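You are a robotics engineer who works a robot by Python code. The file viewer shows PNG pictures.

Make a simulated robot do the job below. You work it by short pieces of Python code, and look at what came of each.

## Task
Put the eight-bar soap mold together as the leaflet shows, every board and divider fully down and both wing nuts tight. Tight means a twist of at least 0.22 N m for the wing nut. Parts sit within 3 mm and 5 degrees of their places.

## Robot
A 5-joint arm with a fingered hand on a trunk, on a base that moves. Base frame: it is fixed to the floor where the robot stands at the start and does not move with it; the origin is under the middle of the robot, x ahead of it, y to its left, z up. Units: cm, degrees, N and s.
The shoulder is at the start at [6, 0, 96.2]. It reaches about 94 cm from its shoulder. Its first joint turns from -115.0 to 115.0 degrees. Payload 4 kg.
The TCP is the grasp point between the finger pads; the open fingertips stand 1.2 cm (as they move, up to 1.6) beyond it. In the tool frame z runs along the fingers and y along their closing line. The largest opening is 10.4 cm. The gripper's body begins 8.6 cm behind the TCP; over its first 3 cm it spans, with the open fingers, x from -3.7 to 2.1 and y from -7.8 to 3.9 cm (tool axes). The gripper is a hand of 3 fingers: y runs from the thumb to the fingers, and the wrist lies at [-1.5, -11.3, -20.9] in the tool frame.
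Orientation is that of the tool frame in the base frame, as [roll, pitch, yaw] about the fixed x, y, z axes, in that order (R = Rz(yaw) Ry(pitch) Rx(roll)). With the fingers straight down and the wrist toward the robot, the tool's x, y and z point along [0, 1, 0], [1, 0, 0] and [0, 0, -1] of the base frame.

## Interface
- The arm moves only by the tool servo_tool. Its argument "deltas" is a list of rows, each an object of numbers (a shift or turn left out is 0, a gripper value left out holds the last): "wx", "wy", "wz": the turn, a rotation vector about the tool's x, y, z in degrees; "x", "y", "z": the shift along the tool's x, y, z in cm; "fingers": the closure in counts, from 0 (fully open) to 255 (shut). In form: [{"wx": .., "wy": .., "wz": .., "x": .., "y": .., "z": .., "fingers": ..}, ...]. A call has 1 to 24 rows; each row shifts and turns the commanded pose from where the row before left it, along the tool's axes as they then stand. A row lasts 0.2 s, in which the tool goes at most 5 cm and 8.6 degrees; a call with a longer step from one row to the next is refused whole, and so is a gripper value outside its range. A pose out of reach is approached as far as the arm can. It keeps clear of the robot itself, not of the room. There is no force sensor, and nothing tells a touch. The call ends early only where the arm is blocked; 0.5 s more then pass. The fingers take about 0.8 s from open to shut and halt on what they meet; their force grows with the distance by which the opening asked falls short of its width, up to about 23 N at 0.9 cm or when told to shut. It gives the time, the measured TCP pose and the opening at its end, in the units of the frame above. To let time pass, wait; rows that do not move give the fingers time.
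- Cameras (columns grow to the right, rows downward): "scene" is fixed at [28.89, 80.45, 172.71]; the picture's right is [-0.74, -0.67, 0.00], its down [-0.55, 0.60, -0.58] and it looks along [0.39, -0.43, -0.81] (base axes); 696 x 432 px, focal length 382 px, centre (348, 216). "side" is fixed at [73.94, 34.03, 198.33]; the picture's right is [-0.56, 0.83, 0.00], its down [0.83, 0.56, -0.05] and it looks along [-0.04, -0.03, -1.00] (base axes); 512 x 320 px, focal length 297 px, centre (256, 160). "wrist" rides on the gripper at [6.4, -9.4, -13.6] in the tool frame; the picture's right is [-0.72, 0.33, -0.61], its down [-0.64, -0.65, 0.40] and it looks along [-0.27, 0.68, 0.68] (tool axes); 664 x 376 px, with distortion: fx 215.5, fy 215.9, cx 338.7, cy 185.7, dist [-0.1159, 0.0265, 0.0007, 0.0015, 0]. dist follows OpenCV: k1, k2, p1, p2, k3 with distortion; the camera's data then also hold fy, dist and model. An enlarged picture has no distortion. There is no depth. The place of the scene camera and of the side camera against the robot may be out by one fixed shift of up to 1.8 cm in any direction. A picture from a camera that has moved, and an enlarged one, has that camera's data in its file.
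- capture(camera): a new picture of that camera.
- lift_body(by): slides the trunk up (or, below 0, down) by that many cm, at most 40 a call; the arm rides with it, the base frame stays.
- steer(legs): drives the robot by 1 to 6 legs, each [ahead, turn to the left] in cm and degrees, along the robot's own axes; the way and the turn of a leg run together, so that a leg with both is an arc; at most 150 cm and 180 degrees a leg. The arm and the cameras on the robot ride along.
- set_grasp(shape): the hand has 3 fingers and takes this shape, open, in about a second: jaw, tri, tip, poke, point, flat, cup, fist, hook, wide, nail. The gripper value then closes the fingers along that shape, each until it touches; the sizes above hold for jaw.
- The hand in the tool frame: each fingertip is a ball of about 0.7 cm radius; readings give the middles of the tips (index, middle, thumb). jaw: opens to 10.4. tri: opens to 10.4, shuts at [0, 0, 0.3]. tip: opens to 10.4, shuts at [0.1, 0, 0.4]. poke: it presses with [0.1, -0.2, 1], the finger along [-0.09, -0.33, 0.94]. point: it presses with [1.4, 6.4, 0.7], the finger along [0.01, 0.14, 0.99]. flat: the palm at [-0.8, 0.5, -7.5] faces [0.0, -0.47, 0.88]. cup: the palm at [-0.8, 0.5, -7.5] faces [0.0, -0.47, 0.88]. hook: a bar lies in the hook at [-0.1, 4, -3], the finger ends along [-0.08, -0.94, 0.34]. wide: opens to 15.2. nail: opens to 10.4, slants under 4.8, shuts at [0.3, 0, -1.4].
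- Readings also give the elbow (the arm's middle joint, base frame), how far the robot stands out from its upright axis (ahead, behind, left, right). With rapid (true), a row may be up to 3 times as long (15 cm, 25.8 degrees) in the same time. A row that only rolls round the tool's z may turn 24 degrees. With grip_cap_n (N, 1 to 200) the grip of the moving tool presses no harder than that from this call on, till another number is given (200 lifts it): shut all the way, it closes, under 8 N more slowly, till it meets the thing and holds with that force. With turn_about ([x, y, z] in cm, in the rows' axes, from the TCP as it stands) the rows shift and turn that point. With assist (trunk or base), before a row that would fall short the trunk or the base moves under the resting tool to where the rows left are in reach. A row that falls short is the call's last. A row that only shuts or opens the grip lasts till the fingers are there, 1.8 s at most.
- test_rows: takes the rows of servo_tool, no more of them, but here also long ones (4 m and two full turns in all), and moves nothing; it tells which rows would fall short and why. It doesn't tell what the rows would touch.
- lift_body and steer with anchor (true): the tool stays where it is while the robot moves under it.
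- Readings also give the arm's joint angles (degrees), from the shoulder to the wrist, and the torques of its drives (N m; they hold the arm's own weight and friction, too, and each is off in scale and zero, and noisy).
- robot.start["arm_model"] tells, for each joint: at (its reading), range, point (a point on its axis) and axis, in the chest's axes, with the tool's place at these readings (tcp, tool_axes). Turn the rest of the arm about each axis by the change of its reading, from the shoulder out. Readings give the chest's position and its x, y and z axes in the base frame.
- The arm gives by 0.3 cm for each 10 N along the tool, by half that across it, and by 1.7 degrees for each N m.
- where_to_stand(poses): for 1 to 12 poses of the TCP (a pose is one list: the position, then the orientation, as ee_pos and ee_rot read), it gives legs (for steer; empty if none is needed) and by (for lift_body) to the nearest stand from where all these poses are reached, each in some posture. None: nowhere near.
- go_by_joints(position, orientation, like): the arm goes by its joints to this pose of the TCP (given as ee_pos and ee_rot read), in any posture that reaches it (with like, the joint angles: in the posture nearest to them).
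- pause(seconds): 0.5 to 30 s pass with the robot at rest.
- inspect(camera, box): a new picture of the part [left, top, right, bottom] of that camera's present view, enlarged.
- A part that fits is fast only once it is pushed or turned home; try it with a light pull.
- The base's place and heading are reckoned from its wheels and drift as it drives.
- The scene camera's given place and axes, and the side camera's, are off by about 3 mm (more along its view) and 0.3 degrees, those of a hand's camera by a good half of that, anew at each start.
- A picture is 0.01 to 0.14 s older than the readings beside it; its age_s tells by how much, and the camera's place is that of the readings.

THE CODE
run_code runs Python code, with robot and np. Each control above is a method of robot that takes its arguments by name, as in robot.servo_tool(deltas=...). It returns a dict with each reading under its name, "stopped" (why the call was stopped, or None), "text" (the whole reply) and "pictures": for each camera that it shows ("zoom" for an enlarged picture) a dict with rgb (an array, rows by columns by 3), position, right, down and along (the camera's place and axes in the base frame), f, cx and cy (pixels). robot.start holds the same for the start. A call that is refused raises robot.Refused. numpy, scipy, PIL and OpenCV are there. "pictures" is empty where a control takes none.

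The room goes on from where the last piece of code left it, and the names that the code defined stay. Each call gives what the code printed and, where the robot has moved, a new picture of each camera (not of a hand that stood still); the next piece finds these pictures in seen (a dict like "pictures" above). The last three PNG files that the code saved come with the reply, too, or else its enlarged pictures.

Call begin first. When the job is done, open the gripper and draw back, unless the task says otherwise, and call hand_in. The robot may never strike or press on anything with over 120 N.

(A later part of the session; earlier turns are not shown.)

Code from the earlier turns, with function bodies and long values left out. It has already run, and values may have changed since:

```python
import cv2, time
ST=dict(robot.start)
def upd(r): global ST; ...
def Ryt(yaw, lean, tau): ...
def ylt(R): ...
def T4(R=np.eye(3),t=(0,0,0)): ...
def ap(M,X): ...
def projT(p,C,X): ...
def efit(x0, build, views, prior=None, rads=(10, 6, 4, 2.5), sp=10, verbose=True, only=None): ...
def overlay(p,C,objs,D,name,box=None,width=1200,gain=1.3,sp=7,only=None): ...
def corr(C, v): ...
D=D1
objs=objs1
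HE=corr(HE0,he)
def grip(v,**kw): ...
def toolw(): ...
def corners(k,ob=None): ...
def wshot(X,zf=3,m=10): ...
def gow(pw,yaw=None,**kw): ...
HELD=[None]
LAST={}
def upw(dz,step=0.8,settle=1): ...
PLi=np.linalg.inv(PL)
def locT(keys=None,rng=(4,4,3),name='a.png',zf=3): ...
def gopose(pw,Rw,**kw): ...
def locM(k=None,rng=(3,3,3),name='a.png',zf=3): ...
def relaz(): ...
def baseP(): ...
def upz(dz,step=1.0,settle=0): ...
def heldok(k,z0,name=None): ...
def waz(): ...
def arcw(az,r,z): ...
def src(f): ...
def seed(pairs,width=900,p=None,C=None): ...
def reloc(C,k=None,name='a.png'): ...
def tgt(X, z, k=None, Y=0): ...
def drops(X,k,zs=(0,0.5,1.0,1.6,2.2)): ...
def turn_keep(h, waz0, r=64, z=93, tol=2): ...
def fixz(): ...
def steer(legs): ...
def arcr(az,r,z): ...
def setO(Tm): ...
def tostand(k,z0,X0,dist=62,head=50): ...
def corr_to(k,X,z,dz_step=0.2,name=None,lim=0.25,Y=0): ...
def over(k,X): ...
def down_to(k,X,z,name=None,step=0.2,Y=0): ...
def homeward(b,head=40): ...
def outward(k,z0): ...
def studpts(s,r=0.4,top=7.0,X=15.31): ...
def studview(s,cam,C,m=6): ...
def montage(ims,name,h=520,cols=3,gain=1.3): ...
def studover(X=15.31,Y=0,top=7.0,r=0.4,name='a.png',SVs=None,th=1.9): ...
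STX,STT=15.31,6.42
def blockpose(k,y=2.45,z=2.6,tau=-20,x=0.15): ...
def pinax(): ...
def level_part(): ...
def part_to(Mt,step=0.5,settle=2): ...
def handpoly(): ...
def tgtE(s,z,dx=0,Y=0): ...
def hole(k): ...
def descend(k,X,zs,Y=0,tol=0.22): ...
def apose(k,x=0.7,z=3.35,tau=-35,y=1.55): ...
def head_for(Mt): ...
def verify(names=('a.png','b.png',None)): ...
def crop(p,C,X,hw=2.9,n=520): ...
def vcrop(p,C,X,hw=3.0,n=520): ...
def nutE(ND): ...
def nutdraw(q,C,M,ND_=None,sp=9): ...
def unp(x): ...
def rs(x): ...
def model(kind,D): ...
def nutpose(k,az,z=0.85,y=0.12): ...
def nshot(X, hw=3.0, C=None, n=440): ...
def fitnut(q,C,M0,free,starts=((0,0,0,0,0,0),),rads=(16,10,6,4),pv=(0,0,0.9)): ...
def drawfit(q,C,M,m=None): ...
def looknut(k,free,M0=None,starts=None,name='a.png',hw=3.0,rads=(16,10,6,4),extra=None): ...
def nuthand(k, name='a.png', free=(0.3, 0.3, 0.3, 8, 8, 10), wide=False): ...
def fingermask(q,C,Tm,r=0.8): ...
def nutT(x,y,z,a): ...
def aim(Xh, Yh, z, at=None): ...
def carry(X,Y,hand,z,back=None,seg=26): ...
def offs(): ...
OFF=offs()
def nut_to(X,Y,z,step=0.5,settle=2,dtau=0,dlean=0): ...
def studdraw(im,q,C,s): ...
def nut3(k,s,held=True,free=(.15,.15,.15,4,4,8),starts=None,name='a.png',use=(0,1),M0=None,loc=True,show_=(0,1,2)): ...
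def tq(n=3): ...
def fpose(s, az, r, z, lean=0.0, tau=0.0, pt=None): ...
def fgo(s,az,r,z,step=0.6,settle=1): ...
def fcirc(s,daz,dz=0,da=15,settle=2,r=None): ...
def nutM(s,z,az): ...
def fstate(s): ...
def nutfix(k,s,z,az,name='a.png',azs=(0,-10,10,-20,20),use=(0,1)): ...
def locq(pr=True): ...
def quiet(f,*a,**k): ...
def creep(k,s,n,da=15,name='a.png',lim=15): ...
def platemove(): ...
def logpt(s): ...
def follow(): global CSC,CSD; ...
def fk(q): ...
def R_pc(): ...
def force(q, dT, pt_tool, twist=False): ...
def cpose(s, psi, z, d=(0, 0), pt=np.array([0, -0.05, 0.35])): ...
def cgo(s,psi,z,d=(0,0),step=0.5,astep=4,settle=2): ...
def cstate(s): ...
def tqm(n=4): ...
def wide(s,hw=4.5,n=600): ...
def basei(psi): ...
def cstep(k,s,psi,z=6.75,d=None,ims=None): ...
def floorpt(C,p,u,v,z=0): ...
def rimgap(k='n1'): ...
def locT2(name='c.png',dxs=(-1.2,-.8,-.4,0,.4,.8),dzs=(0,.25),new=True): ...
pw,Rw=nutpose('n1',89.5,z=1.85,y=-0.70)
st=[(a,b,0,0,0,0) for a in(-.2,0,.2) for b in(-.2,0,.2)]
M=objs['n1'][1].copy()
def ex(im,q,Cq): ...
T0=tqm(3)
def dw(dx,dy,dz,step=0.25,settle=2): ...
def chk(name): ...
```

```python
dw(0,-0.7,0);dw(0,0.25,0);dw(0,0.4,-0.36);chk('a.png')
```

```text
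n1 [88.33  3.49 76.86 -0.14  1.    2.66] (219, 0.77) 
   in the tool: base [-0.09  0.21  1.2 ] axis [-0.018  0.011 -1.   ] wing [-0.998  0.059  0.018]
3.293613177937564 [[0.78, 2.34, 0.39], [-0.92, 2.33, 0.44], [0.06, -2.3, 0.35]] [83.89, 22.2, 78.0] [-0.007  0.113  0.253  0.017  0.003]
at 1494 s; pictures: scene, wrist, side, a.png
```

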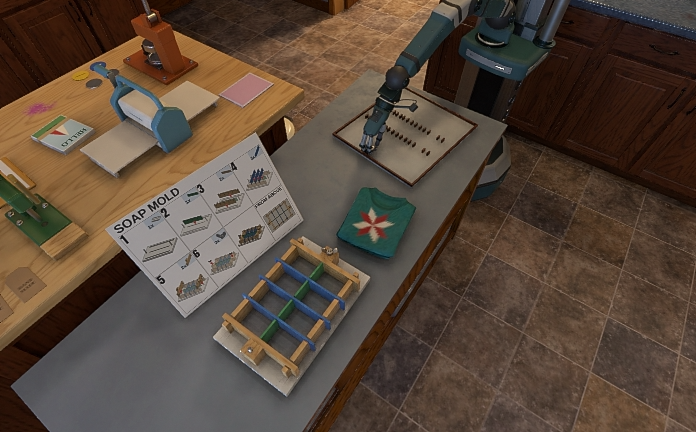

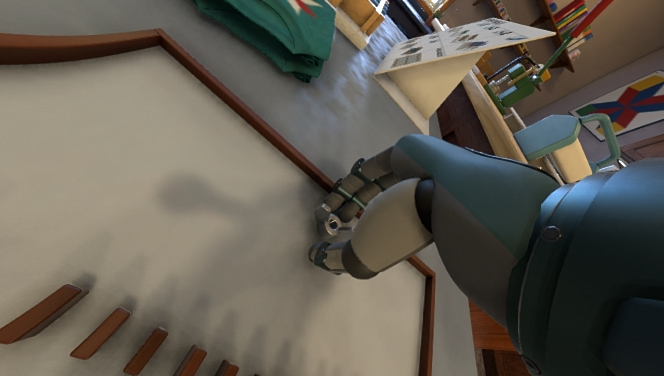

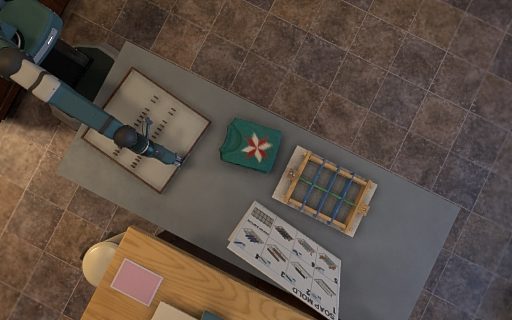

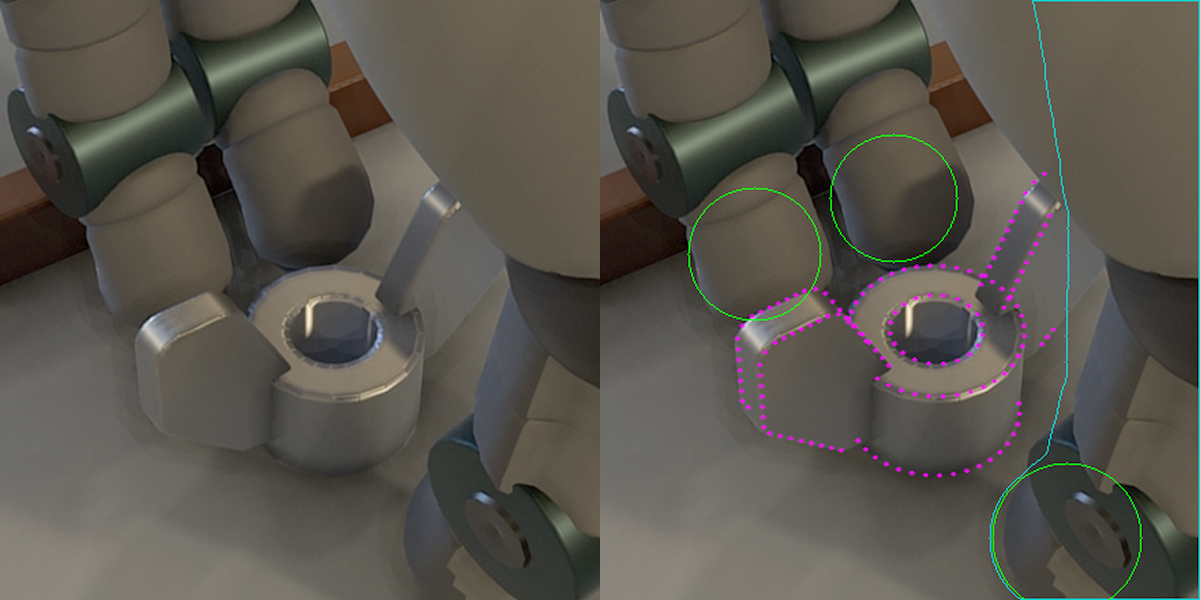

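```python
dw(0.03,0.12,0)
grip(255,grip_cap_n=7);upd(robot.pause(seconds=0.5))
HELD[0]=nutT(-0.05,-0.5,1.22,0)
nuthand('n1',name='a.png')
upw(1.5,step=0.5,settle=2)
nuthand('n1',name='b.png')
```

```text
255 w 1.19 [[0.87, 0.83, 0.42], [-0.97, 1.21, 0.4], [-0.03, -1.51, 0.17]]
n1 [88.45  2.97 76.95 -3.22  0.14  7.44] (108, 0.83) 
   in the tool: base [-0.17 -0.4   1.11] axis [-0.001  0.038 -0.999] wing [-0.99   0.142  0.006]
   tips [[0.87, 0.83, 0.42], [-0.97, 1.21, 0.4], [0.02, -1.4, 0.3]]
n1 [88.48  3.05 78.31 -2.81  1.63  8.91] (107, 0.52) 
   in the tool: base [-0.21 -0.31  1.25] axis [-0.026  0.035 -0.999] wing [-0.985  0.168  0.031]
   tips [[0.87, 0.83, 0.42], [-0.97, 1.21, 0.4], [0.02, -1.48, 0.3]]
at 1497 s; pictures: scene, wrist, side, a.png, b.png
```

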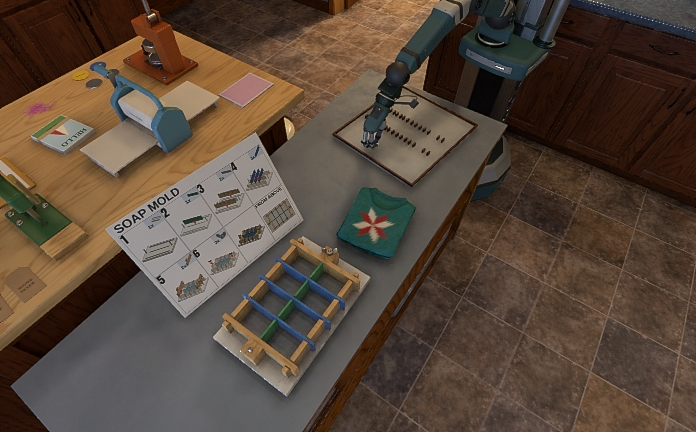

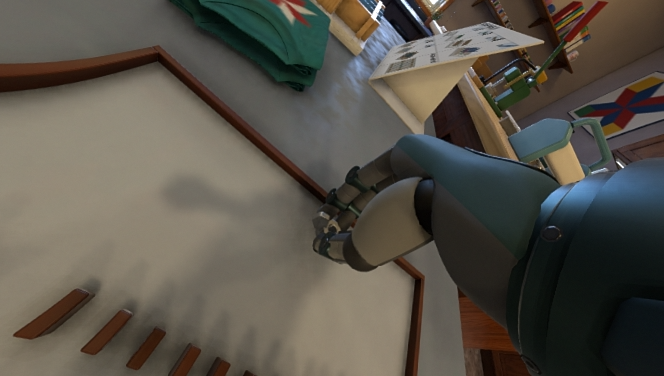

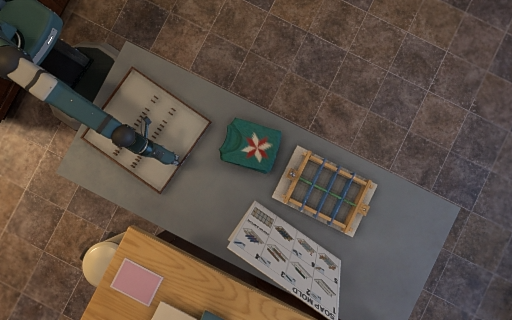

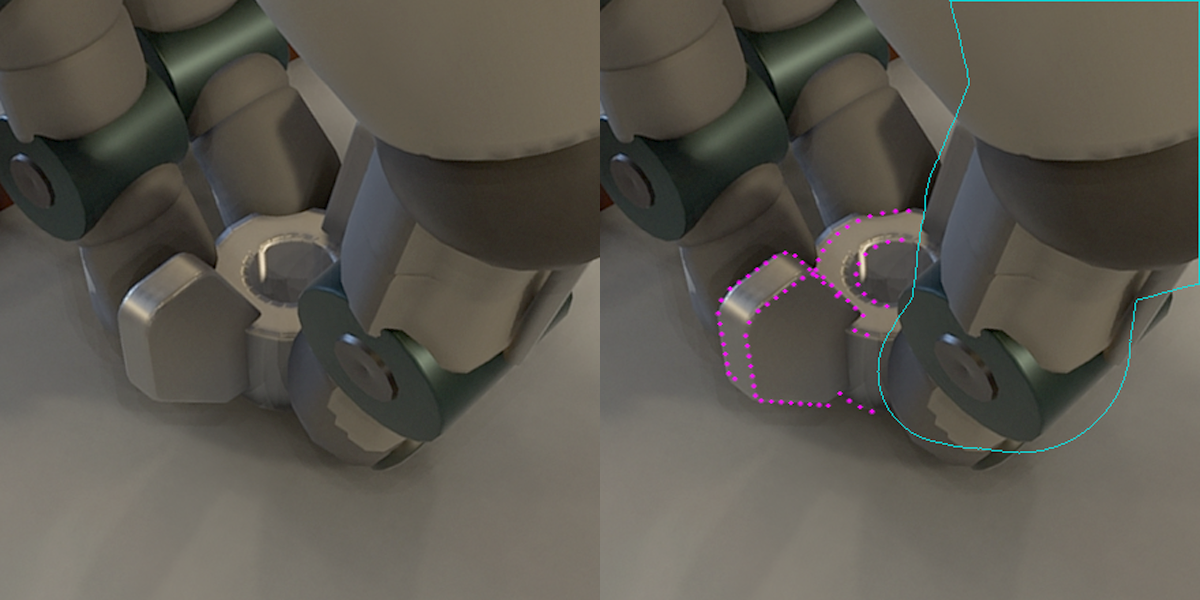

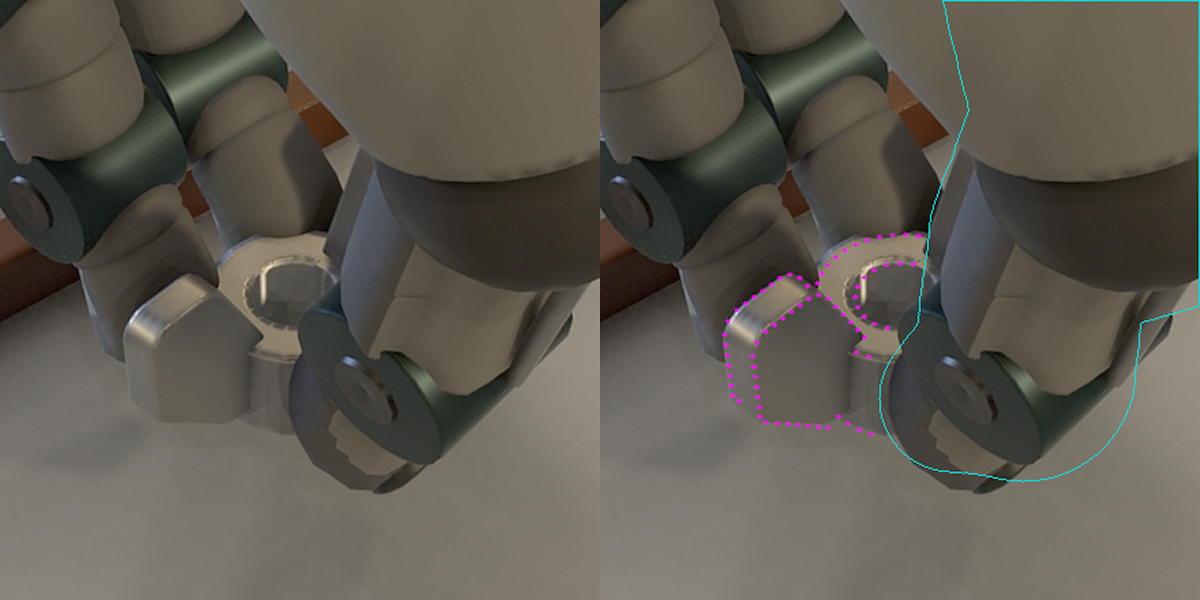

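```python
upw(7.5);upd(robot.pause(seconds=1.5));nuthand('n1',name=None)
carry(-141.5,43,(-75,-5),88,back=True)
nuthand('n1',name='b.png')
```

```text
n1 [88.44  3.13 85.82 -1.64  0.9   7.26] (103, 0.68) 
   in the tool: base [-0.16 -0.23  1.24] axis [-0.018  0.012 -1.   ] wing [-0.99   0.139  0.019]
   tips [[0.89, 0.99, 0.41], [-0.97, 1.21, 0.4], [0.14, -1.38, 0.31]]
base [-142.491   41.986   11.428] hand [-76.045   7.279  10.098]
n1 [ 67.71 -15.42  87.57  -1.25   1.72  -6.17] (105, 0.62) 
   in the tool: base [-0.13 -0.17  1.21] axis [-0.032  0.009 -0.999] wing [-0.982  0.188  0.033]
   tips [[0.94, 1.03, 0.45], [-0.9, 1.19, 0.42], [0.07, -1.38, 0.27]]
at 1520 s; pictures: scene, wrist, side, b.png
```

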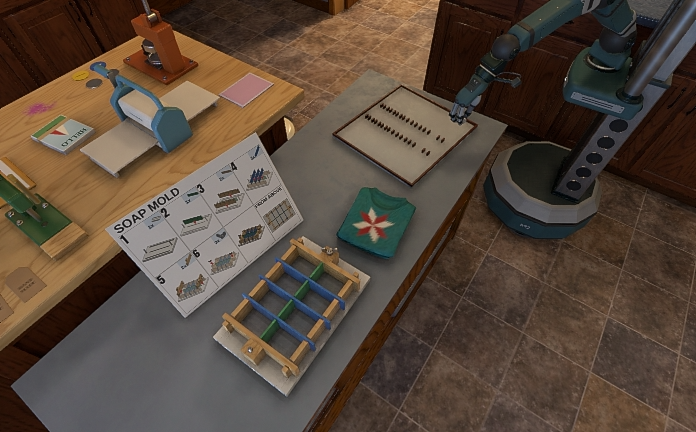

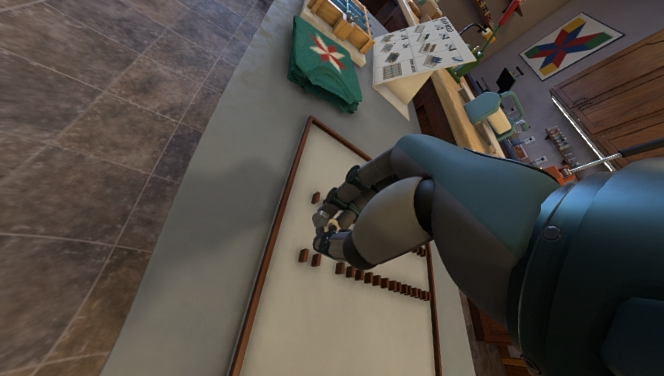

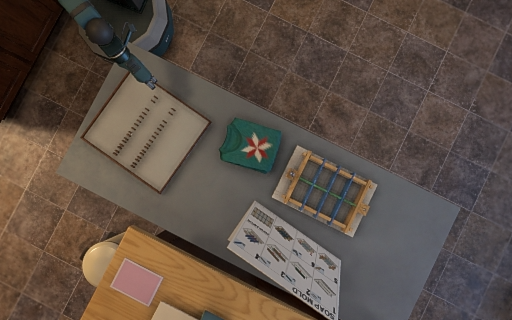

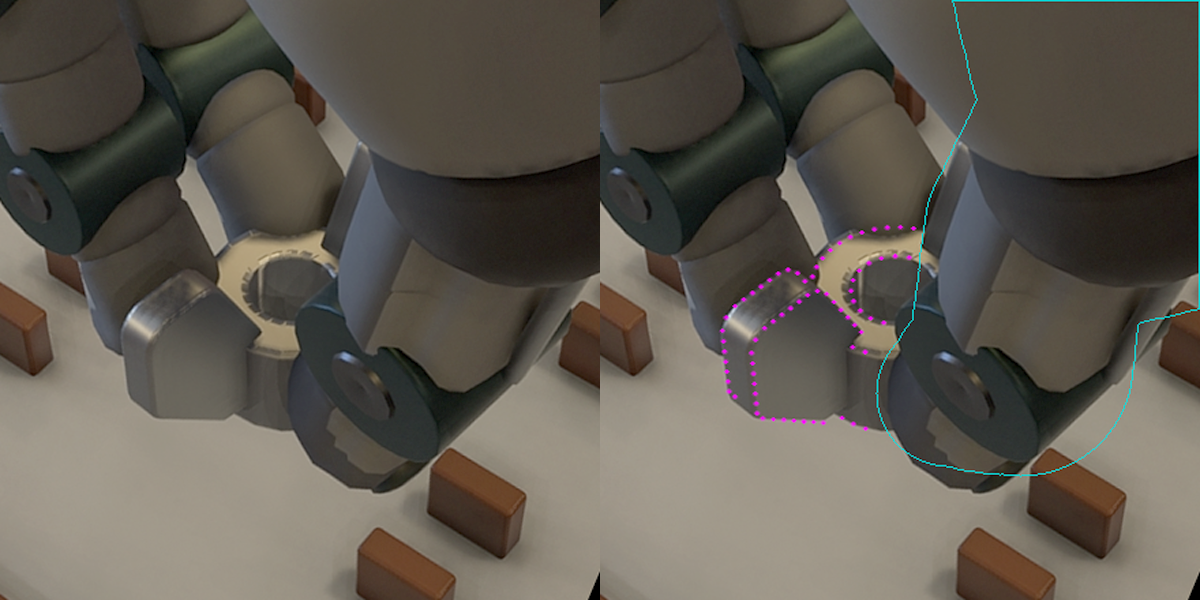

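```python
carry(-108,59,(-72,-2),88,back=False)
nuthand('n1',name='b.png')
locT(['tray']);print(baseP(),relaz())
```

```text
base [-108.55    59.606  124.673] hand [-63.38    2.472   9.188]
n1 [ 70.86  -2.16  86.6   -4.59   0.76 -36.43] (112, 0.56) 
   in the tool: base [-0.14 -0.02  1.27] axis [-0.     0.063 -0.998] wing [-0.972  0.233  0.015]
   tips [[0.94, 1.03, 0.45], [-0.9, 1.19, 0.42], [0.07, -1.3, 0.24]]
coarse 0.645 (array([-1.3,  2.3,  0. ]), np.float64(3.0))
coarse 0.797 (array([-0., -0.,  0.]), np.float64(0.0))
cam 337 0.28 tool [72.551 -4.086 88.096] [37.503 -0.94   0.43 ] was [70.793 -2.018 87.87 ] [40.135 -1.059 -0.351] base [ 19.257 -53.728 122.042]
[-108.152   60.137  122.042] -83.77154148097843
at 1546 s; pictures: scene, wrist, side, b.png, a.png
```

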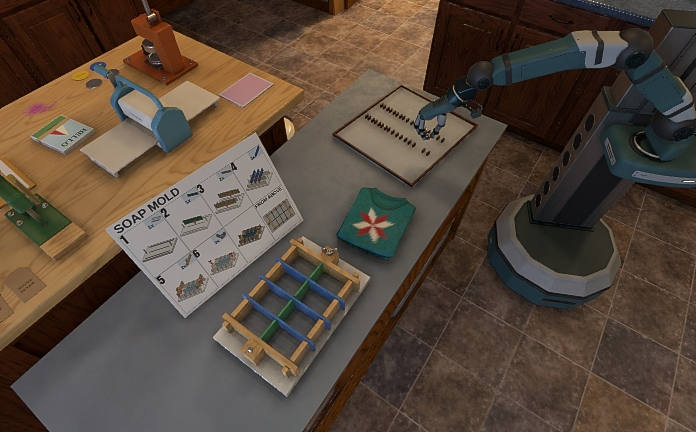

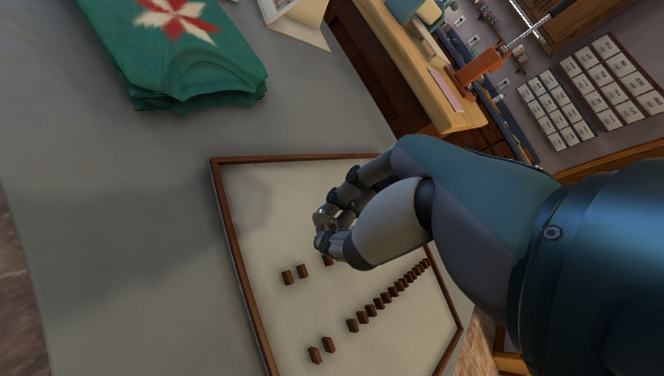

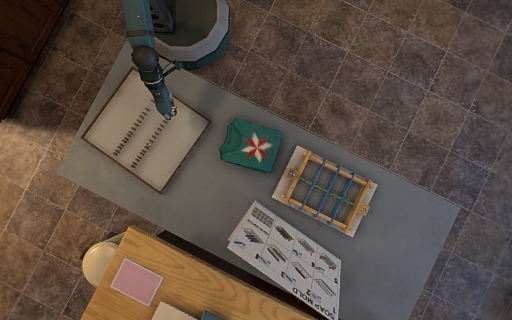

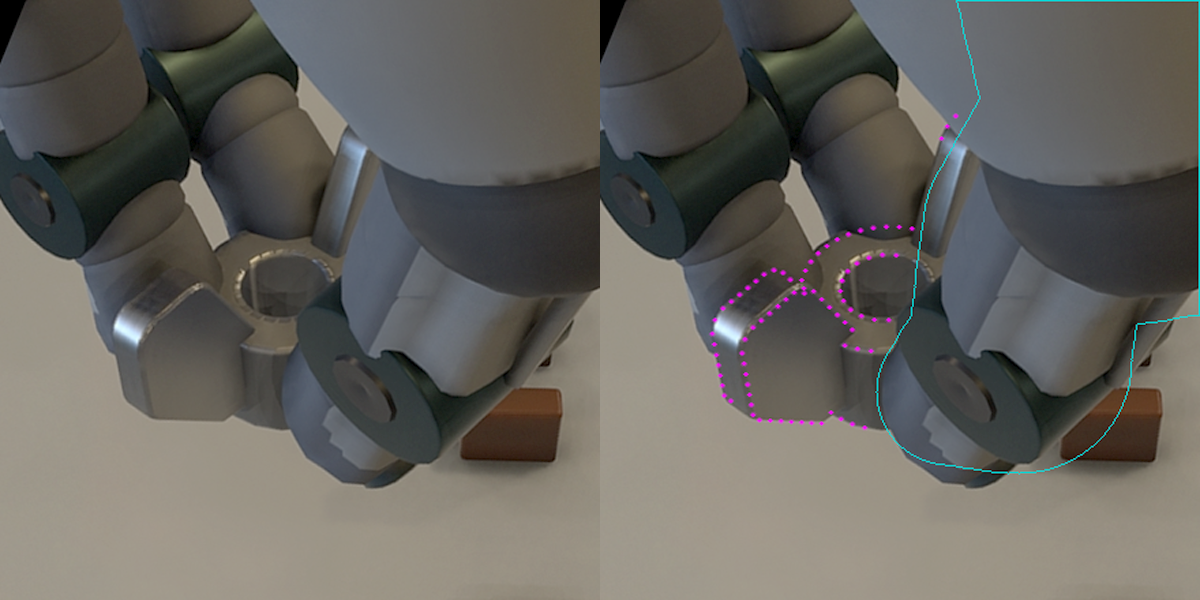

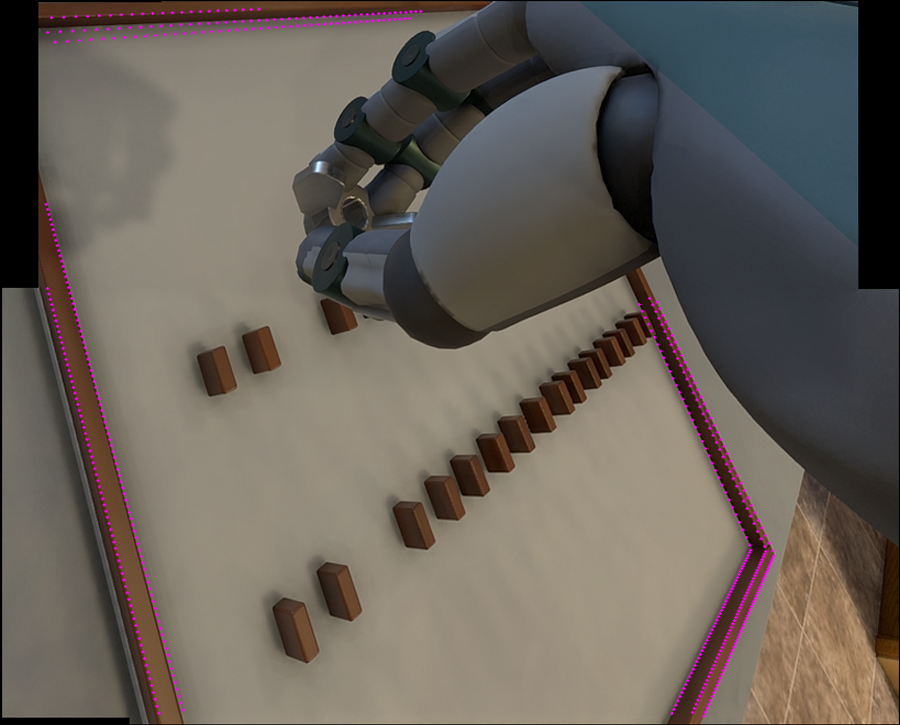

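```python
upw(3.5)
carry(-55,60.5,(-30,3),91.5,back=False)
nuthand('n1',name='b.png')
locM(None);print(baseP(),relaz())
```

```text
base [-54.339  60.352  97.697] hand [-21.053   3.011  12.608]
n1 [ 64.96  39.66  90.06  -4.72  -0.7  -45.81] (107, 0.4) 
   in the tool: base [-0.22 -0.06  1.24] axis [ 0.025  0.059 -0.998] wing [-0.976  0.218 -0.011]
   tips [[0.84, 0.85, 0.35], [-0.93, 1.07, 0.37], [0.03, -1.27, 0.17]]
coarse 0.519 (array([1.5, 0.9, 0. ]), np.float64(0.0))
coarse 0.543 (array([-0.2, -0. ,  0. ]), np.float64(0.0))
cam 1406 0.26 tool [63.45  38.685 91.342] [31.726 -0.517  0.481] was [64.901 39.9   91.29 ] [31.595 -1.059 -0.3  ] base [10.874 -1.71  97.828]
[-55.491  61.869  97.828] -64.99676552281991
at 1562 s; pictures: scene, wrist, side, b.png, a.png
```

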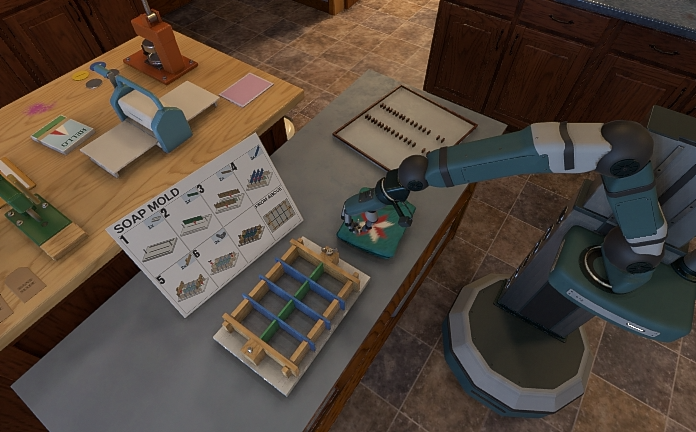

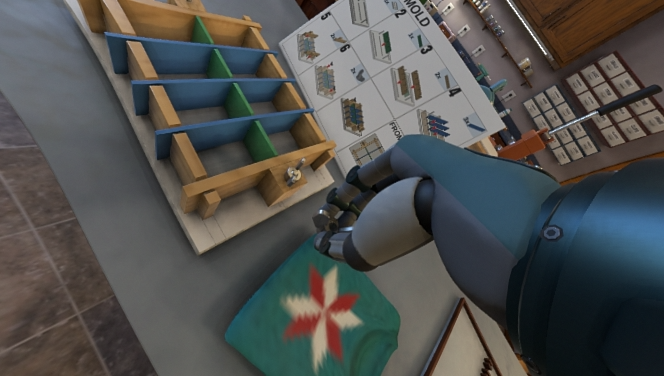

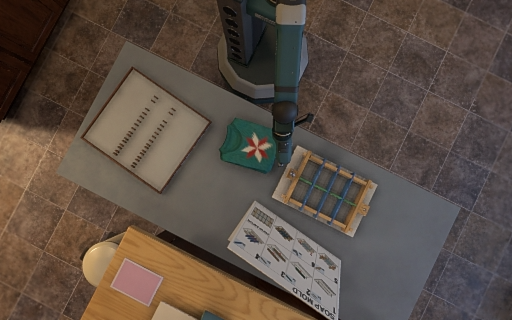

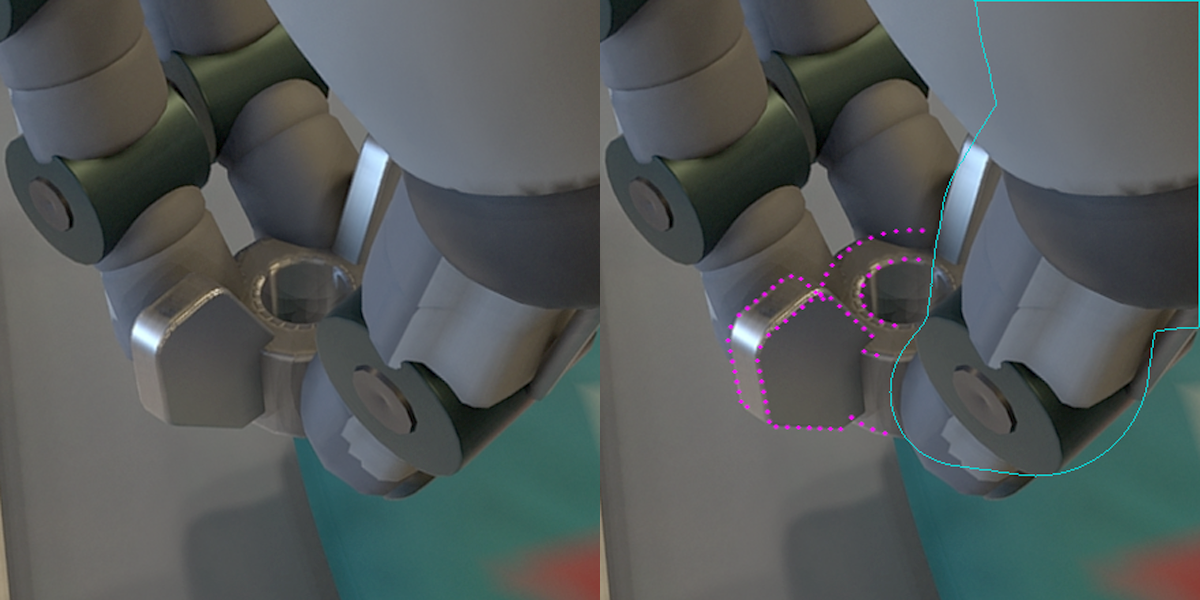

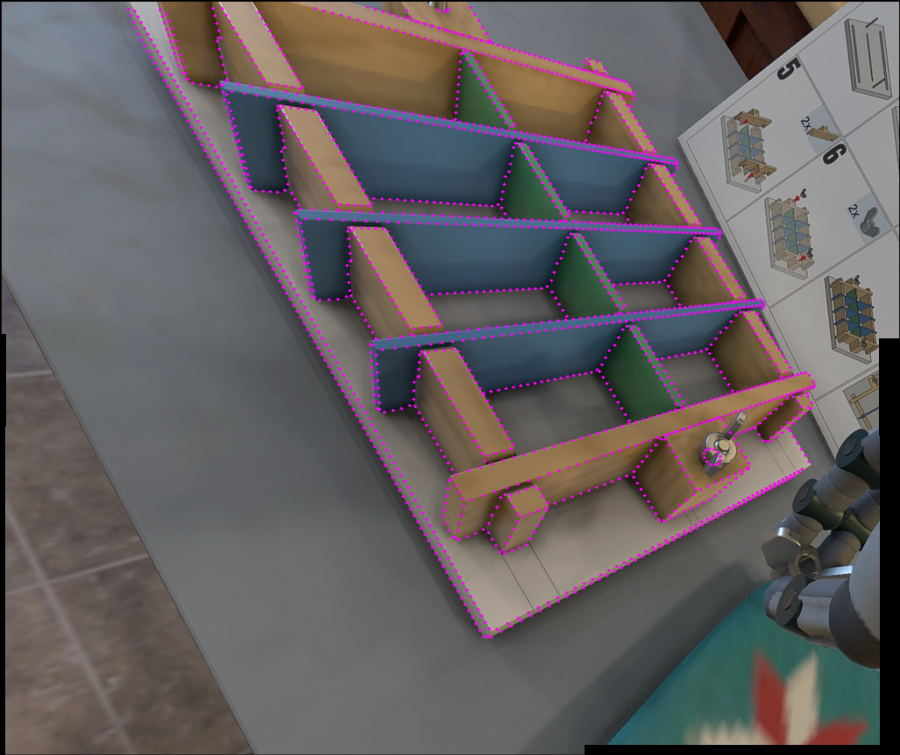

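```python
carry(-20,58.5,(5,0),91.5,back=False)
locM(None,name=None);OFF[:]=offs();print(baseP(),relaz(),OFF)
nuthand('n1',name='b.png')
nut_to(STX,0,10.0,step=1.5)
M=nut3('n1',1)
```

```text
base [-19.77   58.561  91.98 ] hand [13.978 -0.706 12.468]
coarse 0.573 (array([-0.3,  0.6,  0. ]), np.float64(0.0))
coarse 0.572 (array([ 0.2, -0. ,  0. ]), np.float64(0.5))
cam 909 0.27 tool [64.354 74.457 91.16 ] [31.674 -0.37   0.179] was [64.156 75.119 91.15 ] [31.71  -1.059 -0.3  ] base [ 9.808 33.515 91.945]
[-20.415  58.47   91.945] -59.395340524119604 [-0.     0.689  0.479]
n1 [ 64.38  74.28  89.94  -3.14   0.96 -44.2 ] (103, 0.46) 
   in the tool: base [-0.16 -0.05  1.22] axis [-0.008  0.039 -0.999] wing [-0.97   0.244  0.017]
   tips [[0.84, 0.85, 0.35], [-0.92, 1.16, 0.36], [0.02, -1.32, 0.15]]
cam 833 0.26 moved [-0.01 -0.04  0.03] ylt [34.7  2.2 -0.6]
n1 base off the stud [-0.06 -0.04  9.99] axis [ 0.6 -1.9] wing az -137.1 [(102, 0.5), (57, 0.43)] 
   in tool [-0.2  -0.08  1.26] [-0.9  4.1] tips [[0.84, 0.85, 0.35], [-0.92, 1.16, 0.36], [0.02, -1.32, 0.15]]
at 1571 s; pictures: scene, wrist, side, b.png, a.png
```

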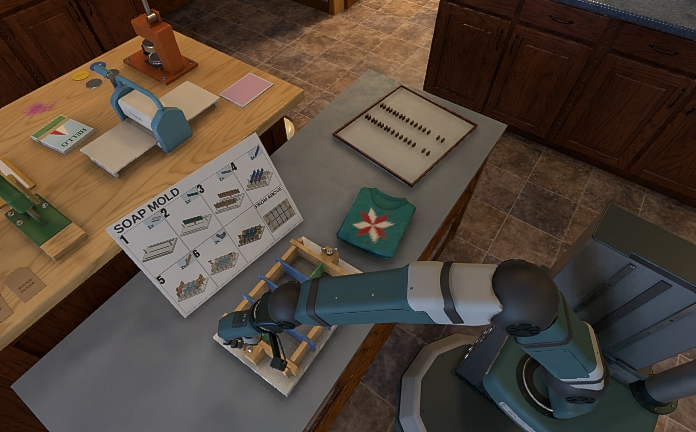

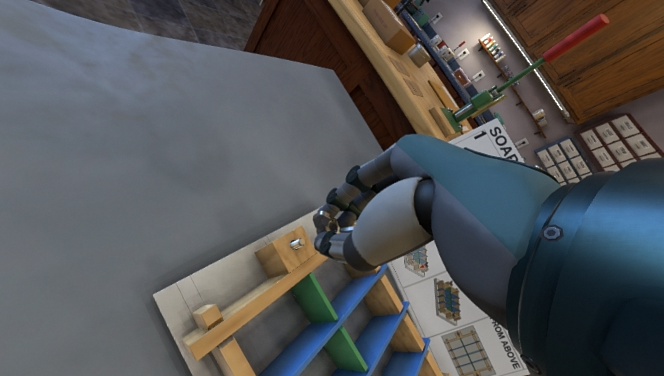

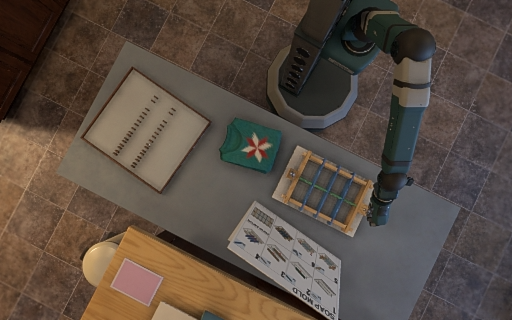

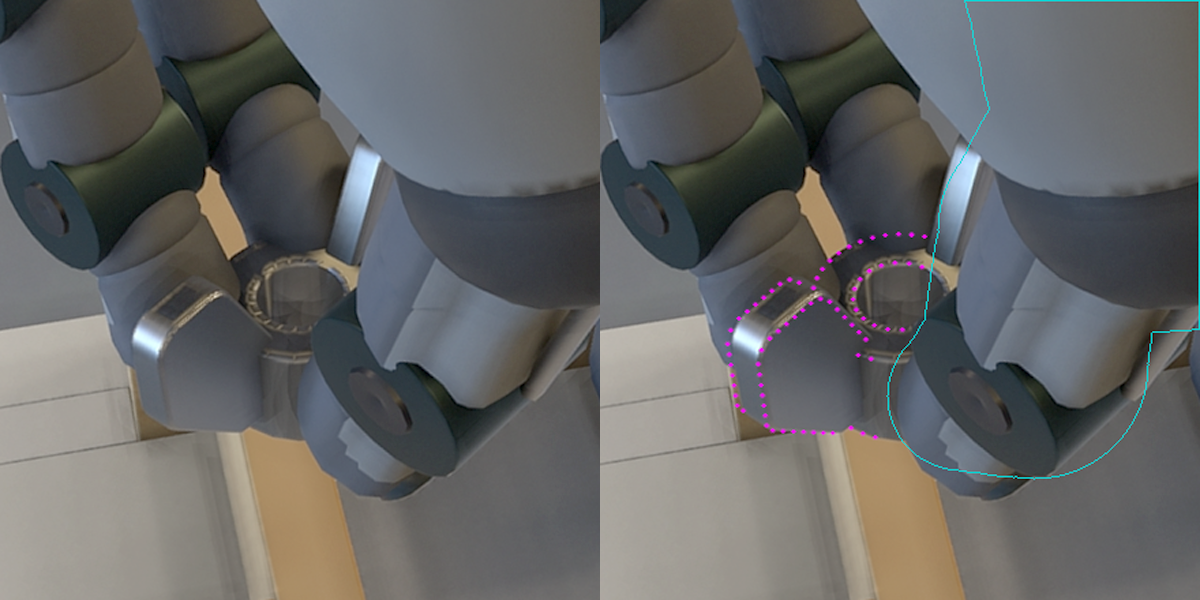

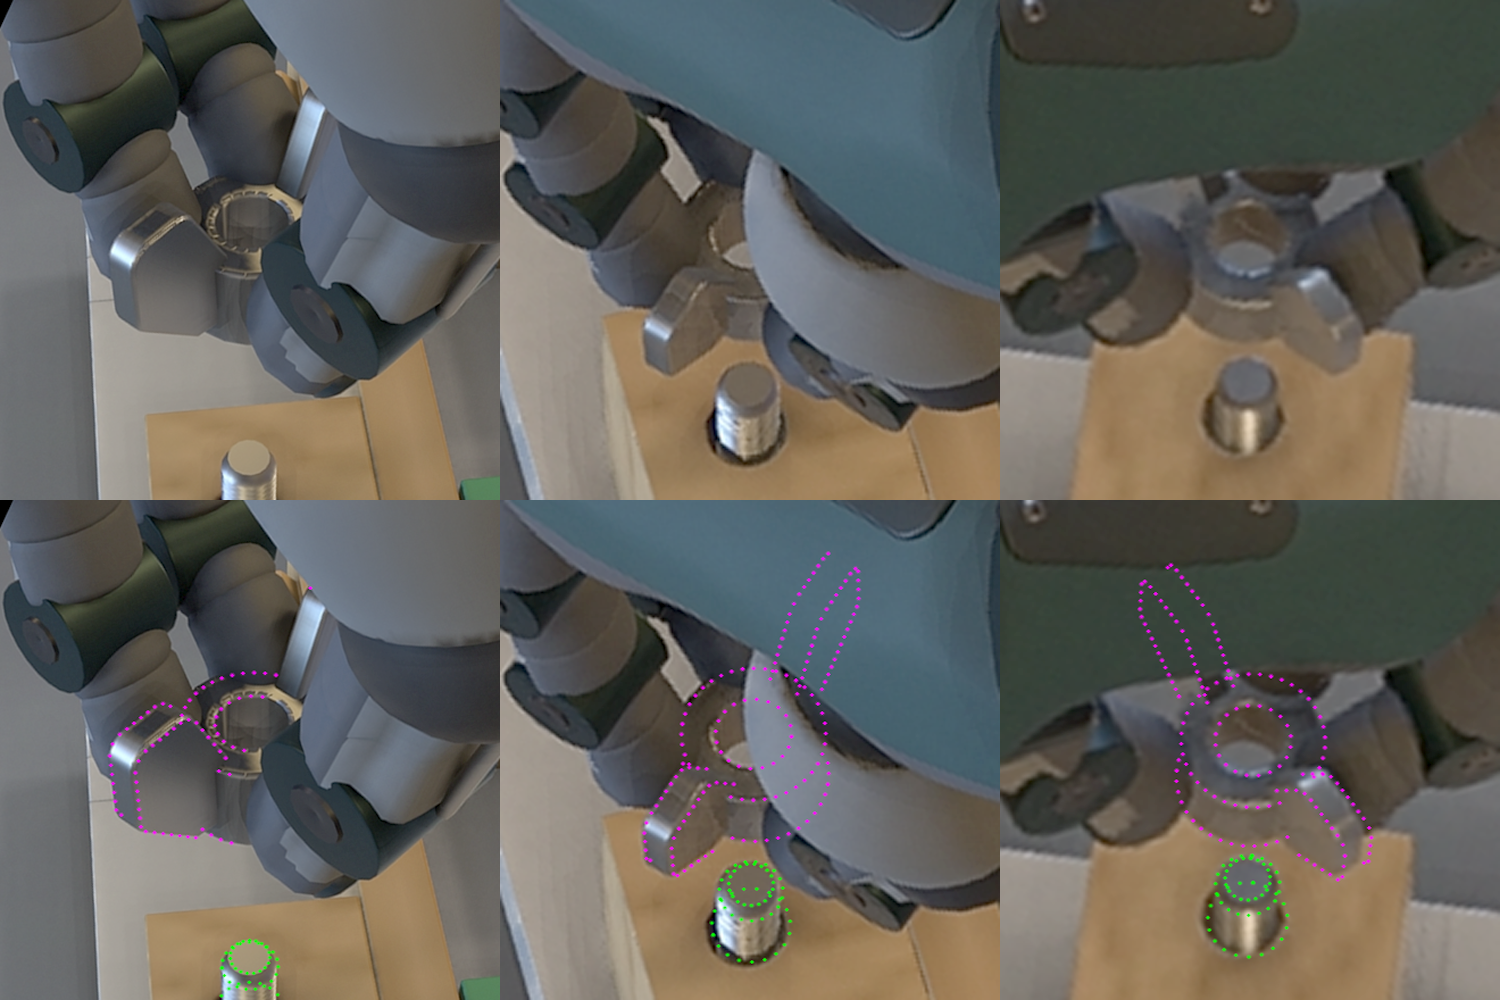

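```python
M=nut3('n1',1,use=(0,1,2),loc=False,name=None)
nut_to(STX,0,7.6);M=nut3('n1',1,use=(0,1,2),name=None)
nut_to(STX,0,6.75);M=nut3('n1',1,use=(0,1,2));T0=tqm(3);print(T0)
```

```text
n1 base off the stud [-0.06 -0.03  9.99] axis [ 0.3 -1.8] wing az -137.3 [(101, 0.51), (57, 0.43), (70, 0.88)] 
   in tool [-0.19 -0.08  1.26] [-1.2  4. ] tips [[0.84, 0.85, 0.35], [-0.92, 1.16, 0.36], [0.02, -1.32, 0.15]]
cam 846 0.24 moved [-0.11  0.05 -0.  ] ylt [35.2  3.7 -0.9]
n1 base off the stud [-0.11  0.06  7.59] axis [-0.1 -0.3] wing az -137.0 [(104, 0.53), (55, 0.44), (72, 0.87)] 
   in tool [-0.2  -0.08  1.27] [-1.2  3.9] tips [[0.84, 0.85, 0.35], [-0.92, 1.16, 0.36], [0.02, -1.32, 0.15]]
cam 834 0.26 moved [ 0.16  0.02 -0.  ] ylt [35.8  4.2 -1.3]
n1 base off the stud [0.16 0.03 6.77] axis [0.  0.3] wing az -136.4 [(101, 0.51), (48, 0.71), (71, 0.81)] 
   in tool [-0.19 -0.1   1.24] [-1.1  4. ] tips [[0.84, 0.85, 0.35], [-0.92, 1.16, 0.36], [0.02, -1.32, 0.15]]
[ -0.92  -19.997 -10.66   -0.767   0.087]
at 1574 s; pictures: scene, wrist, side, a.png
```

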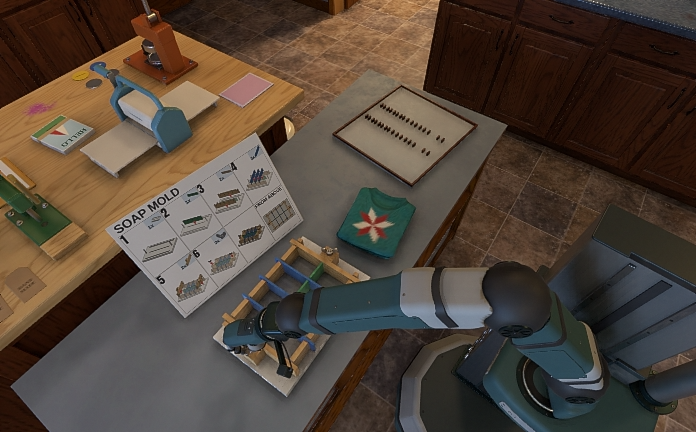

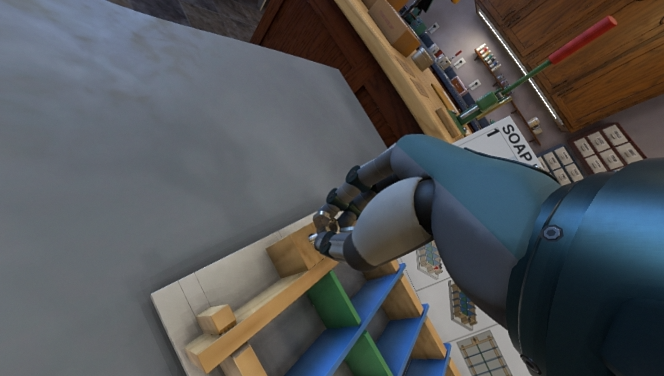

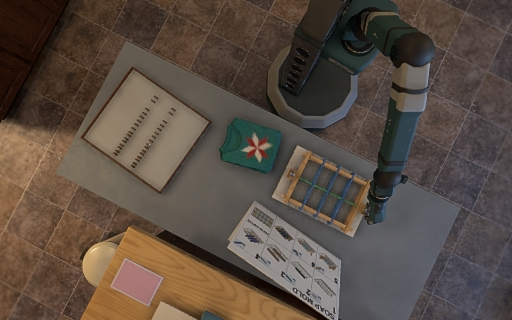

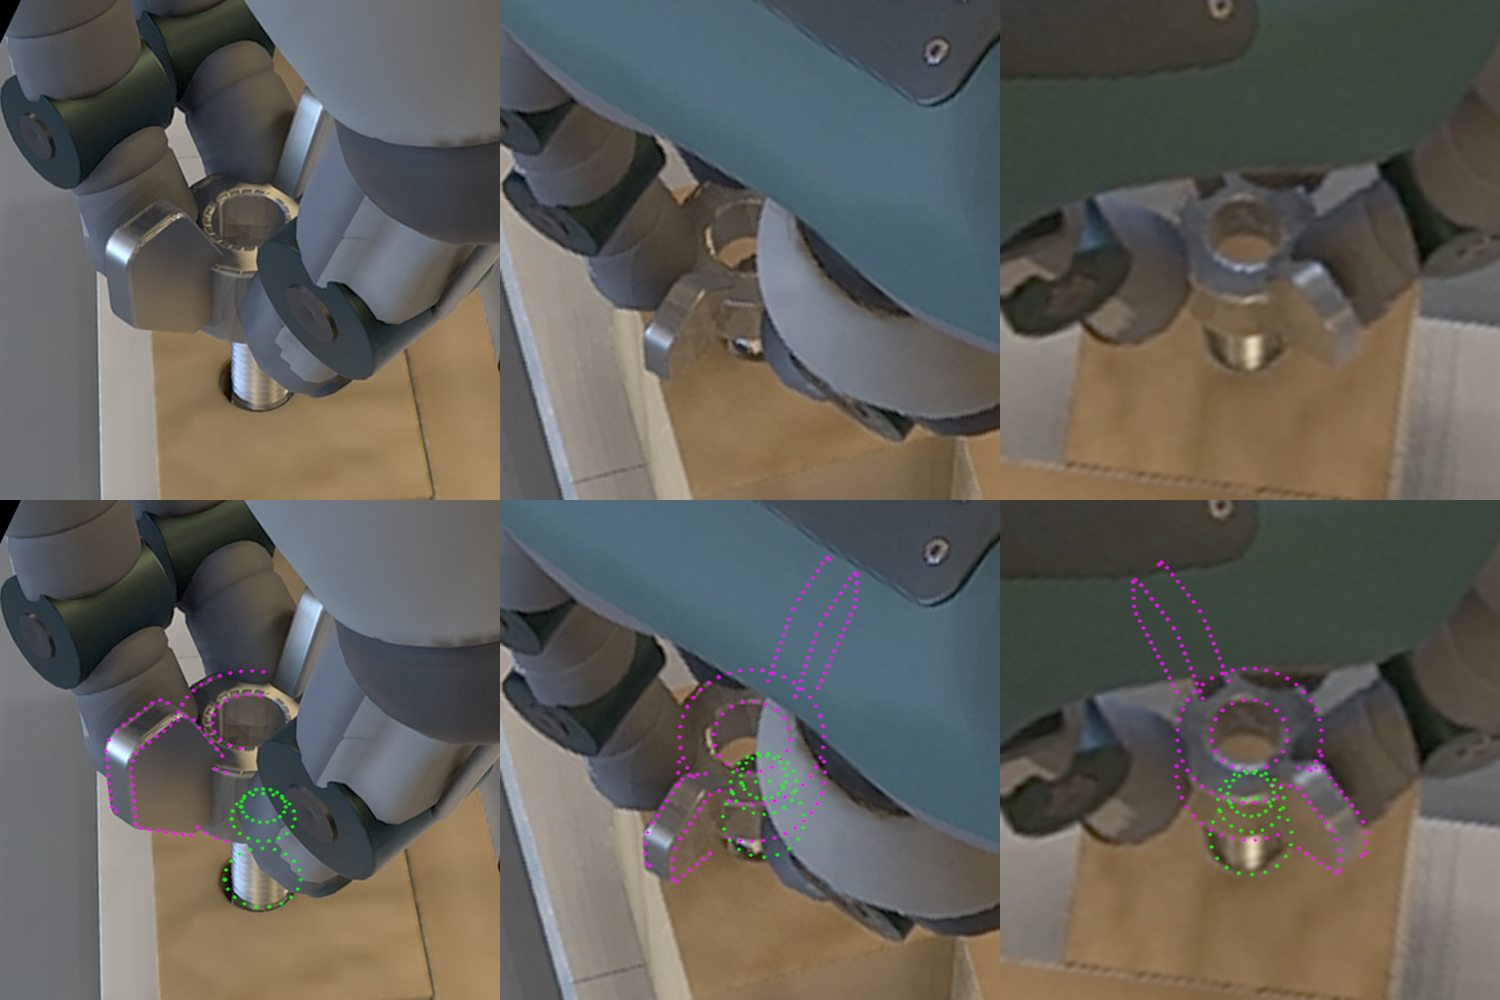

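```python
nut_to(STX+0.04,0,6.6);M=nut3('n1',1,use=(0,1,2),name=None);v=(PLi@M)[:3,3]-[STX,0,0]
for i in range(3):
    if np.hypot(*v[:2])<0.06: break
    nut_to(STX+0.35*v[0],0.35*v[1],6.58);M=nut3('n1',1,use=(0,1,2),name='a.png');v=(PLi@M)[:3,3]-[STX,0,0]
print(v,tqm(3)-T0)
```

```text
cam 840 0.27 moved [-0.01 -0.06 -0.02] ylt [35.7  4.2 -1.3]
n1 base off the stud [ 0.03 -0.06  6.59] axis [0.3 0.2] wing az -136.3 [(107, 0.48), (48, 0.59), (70, 0.77)] 
   in tool [-0.19 -0.1   1.24] [-1.   4.1] tips [[0.84, 0.85, 0.35], [-0.92, 1.16, 0.36], [0.02, -1.32, 0.15]]
cam 842 0.28 moved [ 0.03 -0.02 -0.03] ylt [35.2  3.7 -0.9]
n1 base off the stud [ 0.04 -0.04  6.55] axis [ 0.1 -0.3] wing az -136.9 [(107, 0.46), (48, 0.54), (70, 0.95)] 
   in tool [-0.19 -0.09  1.24] [-1.  4.] tips [[0.84, 0.85, 0.35], [-0.92, 1.16, 0.36], [0.02, -1.32, 0.15]]
[ 0.038 -0.035  6.549] [ 0.08  -0.253 -0.06   0.03  -0.013]
at 1577 s; pictures: scene, wrist, side, a.png
```

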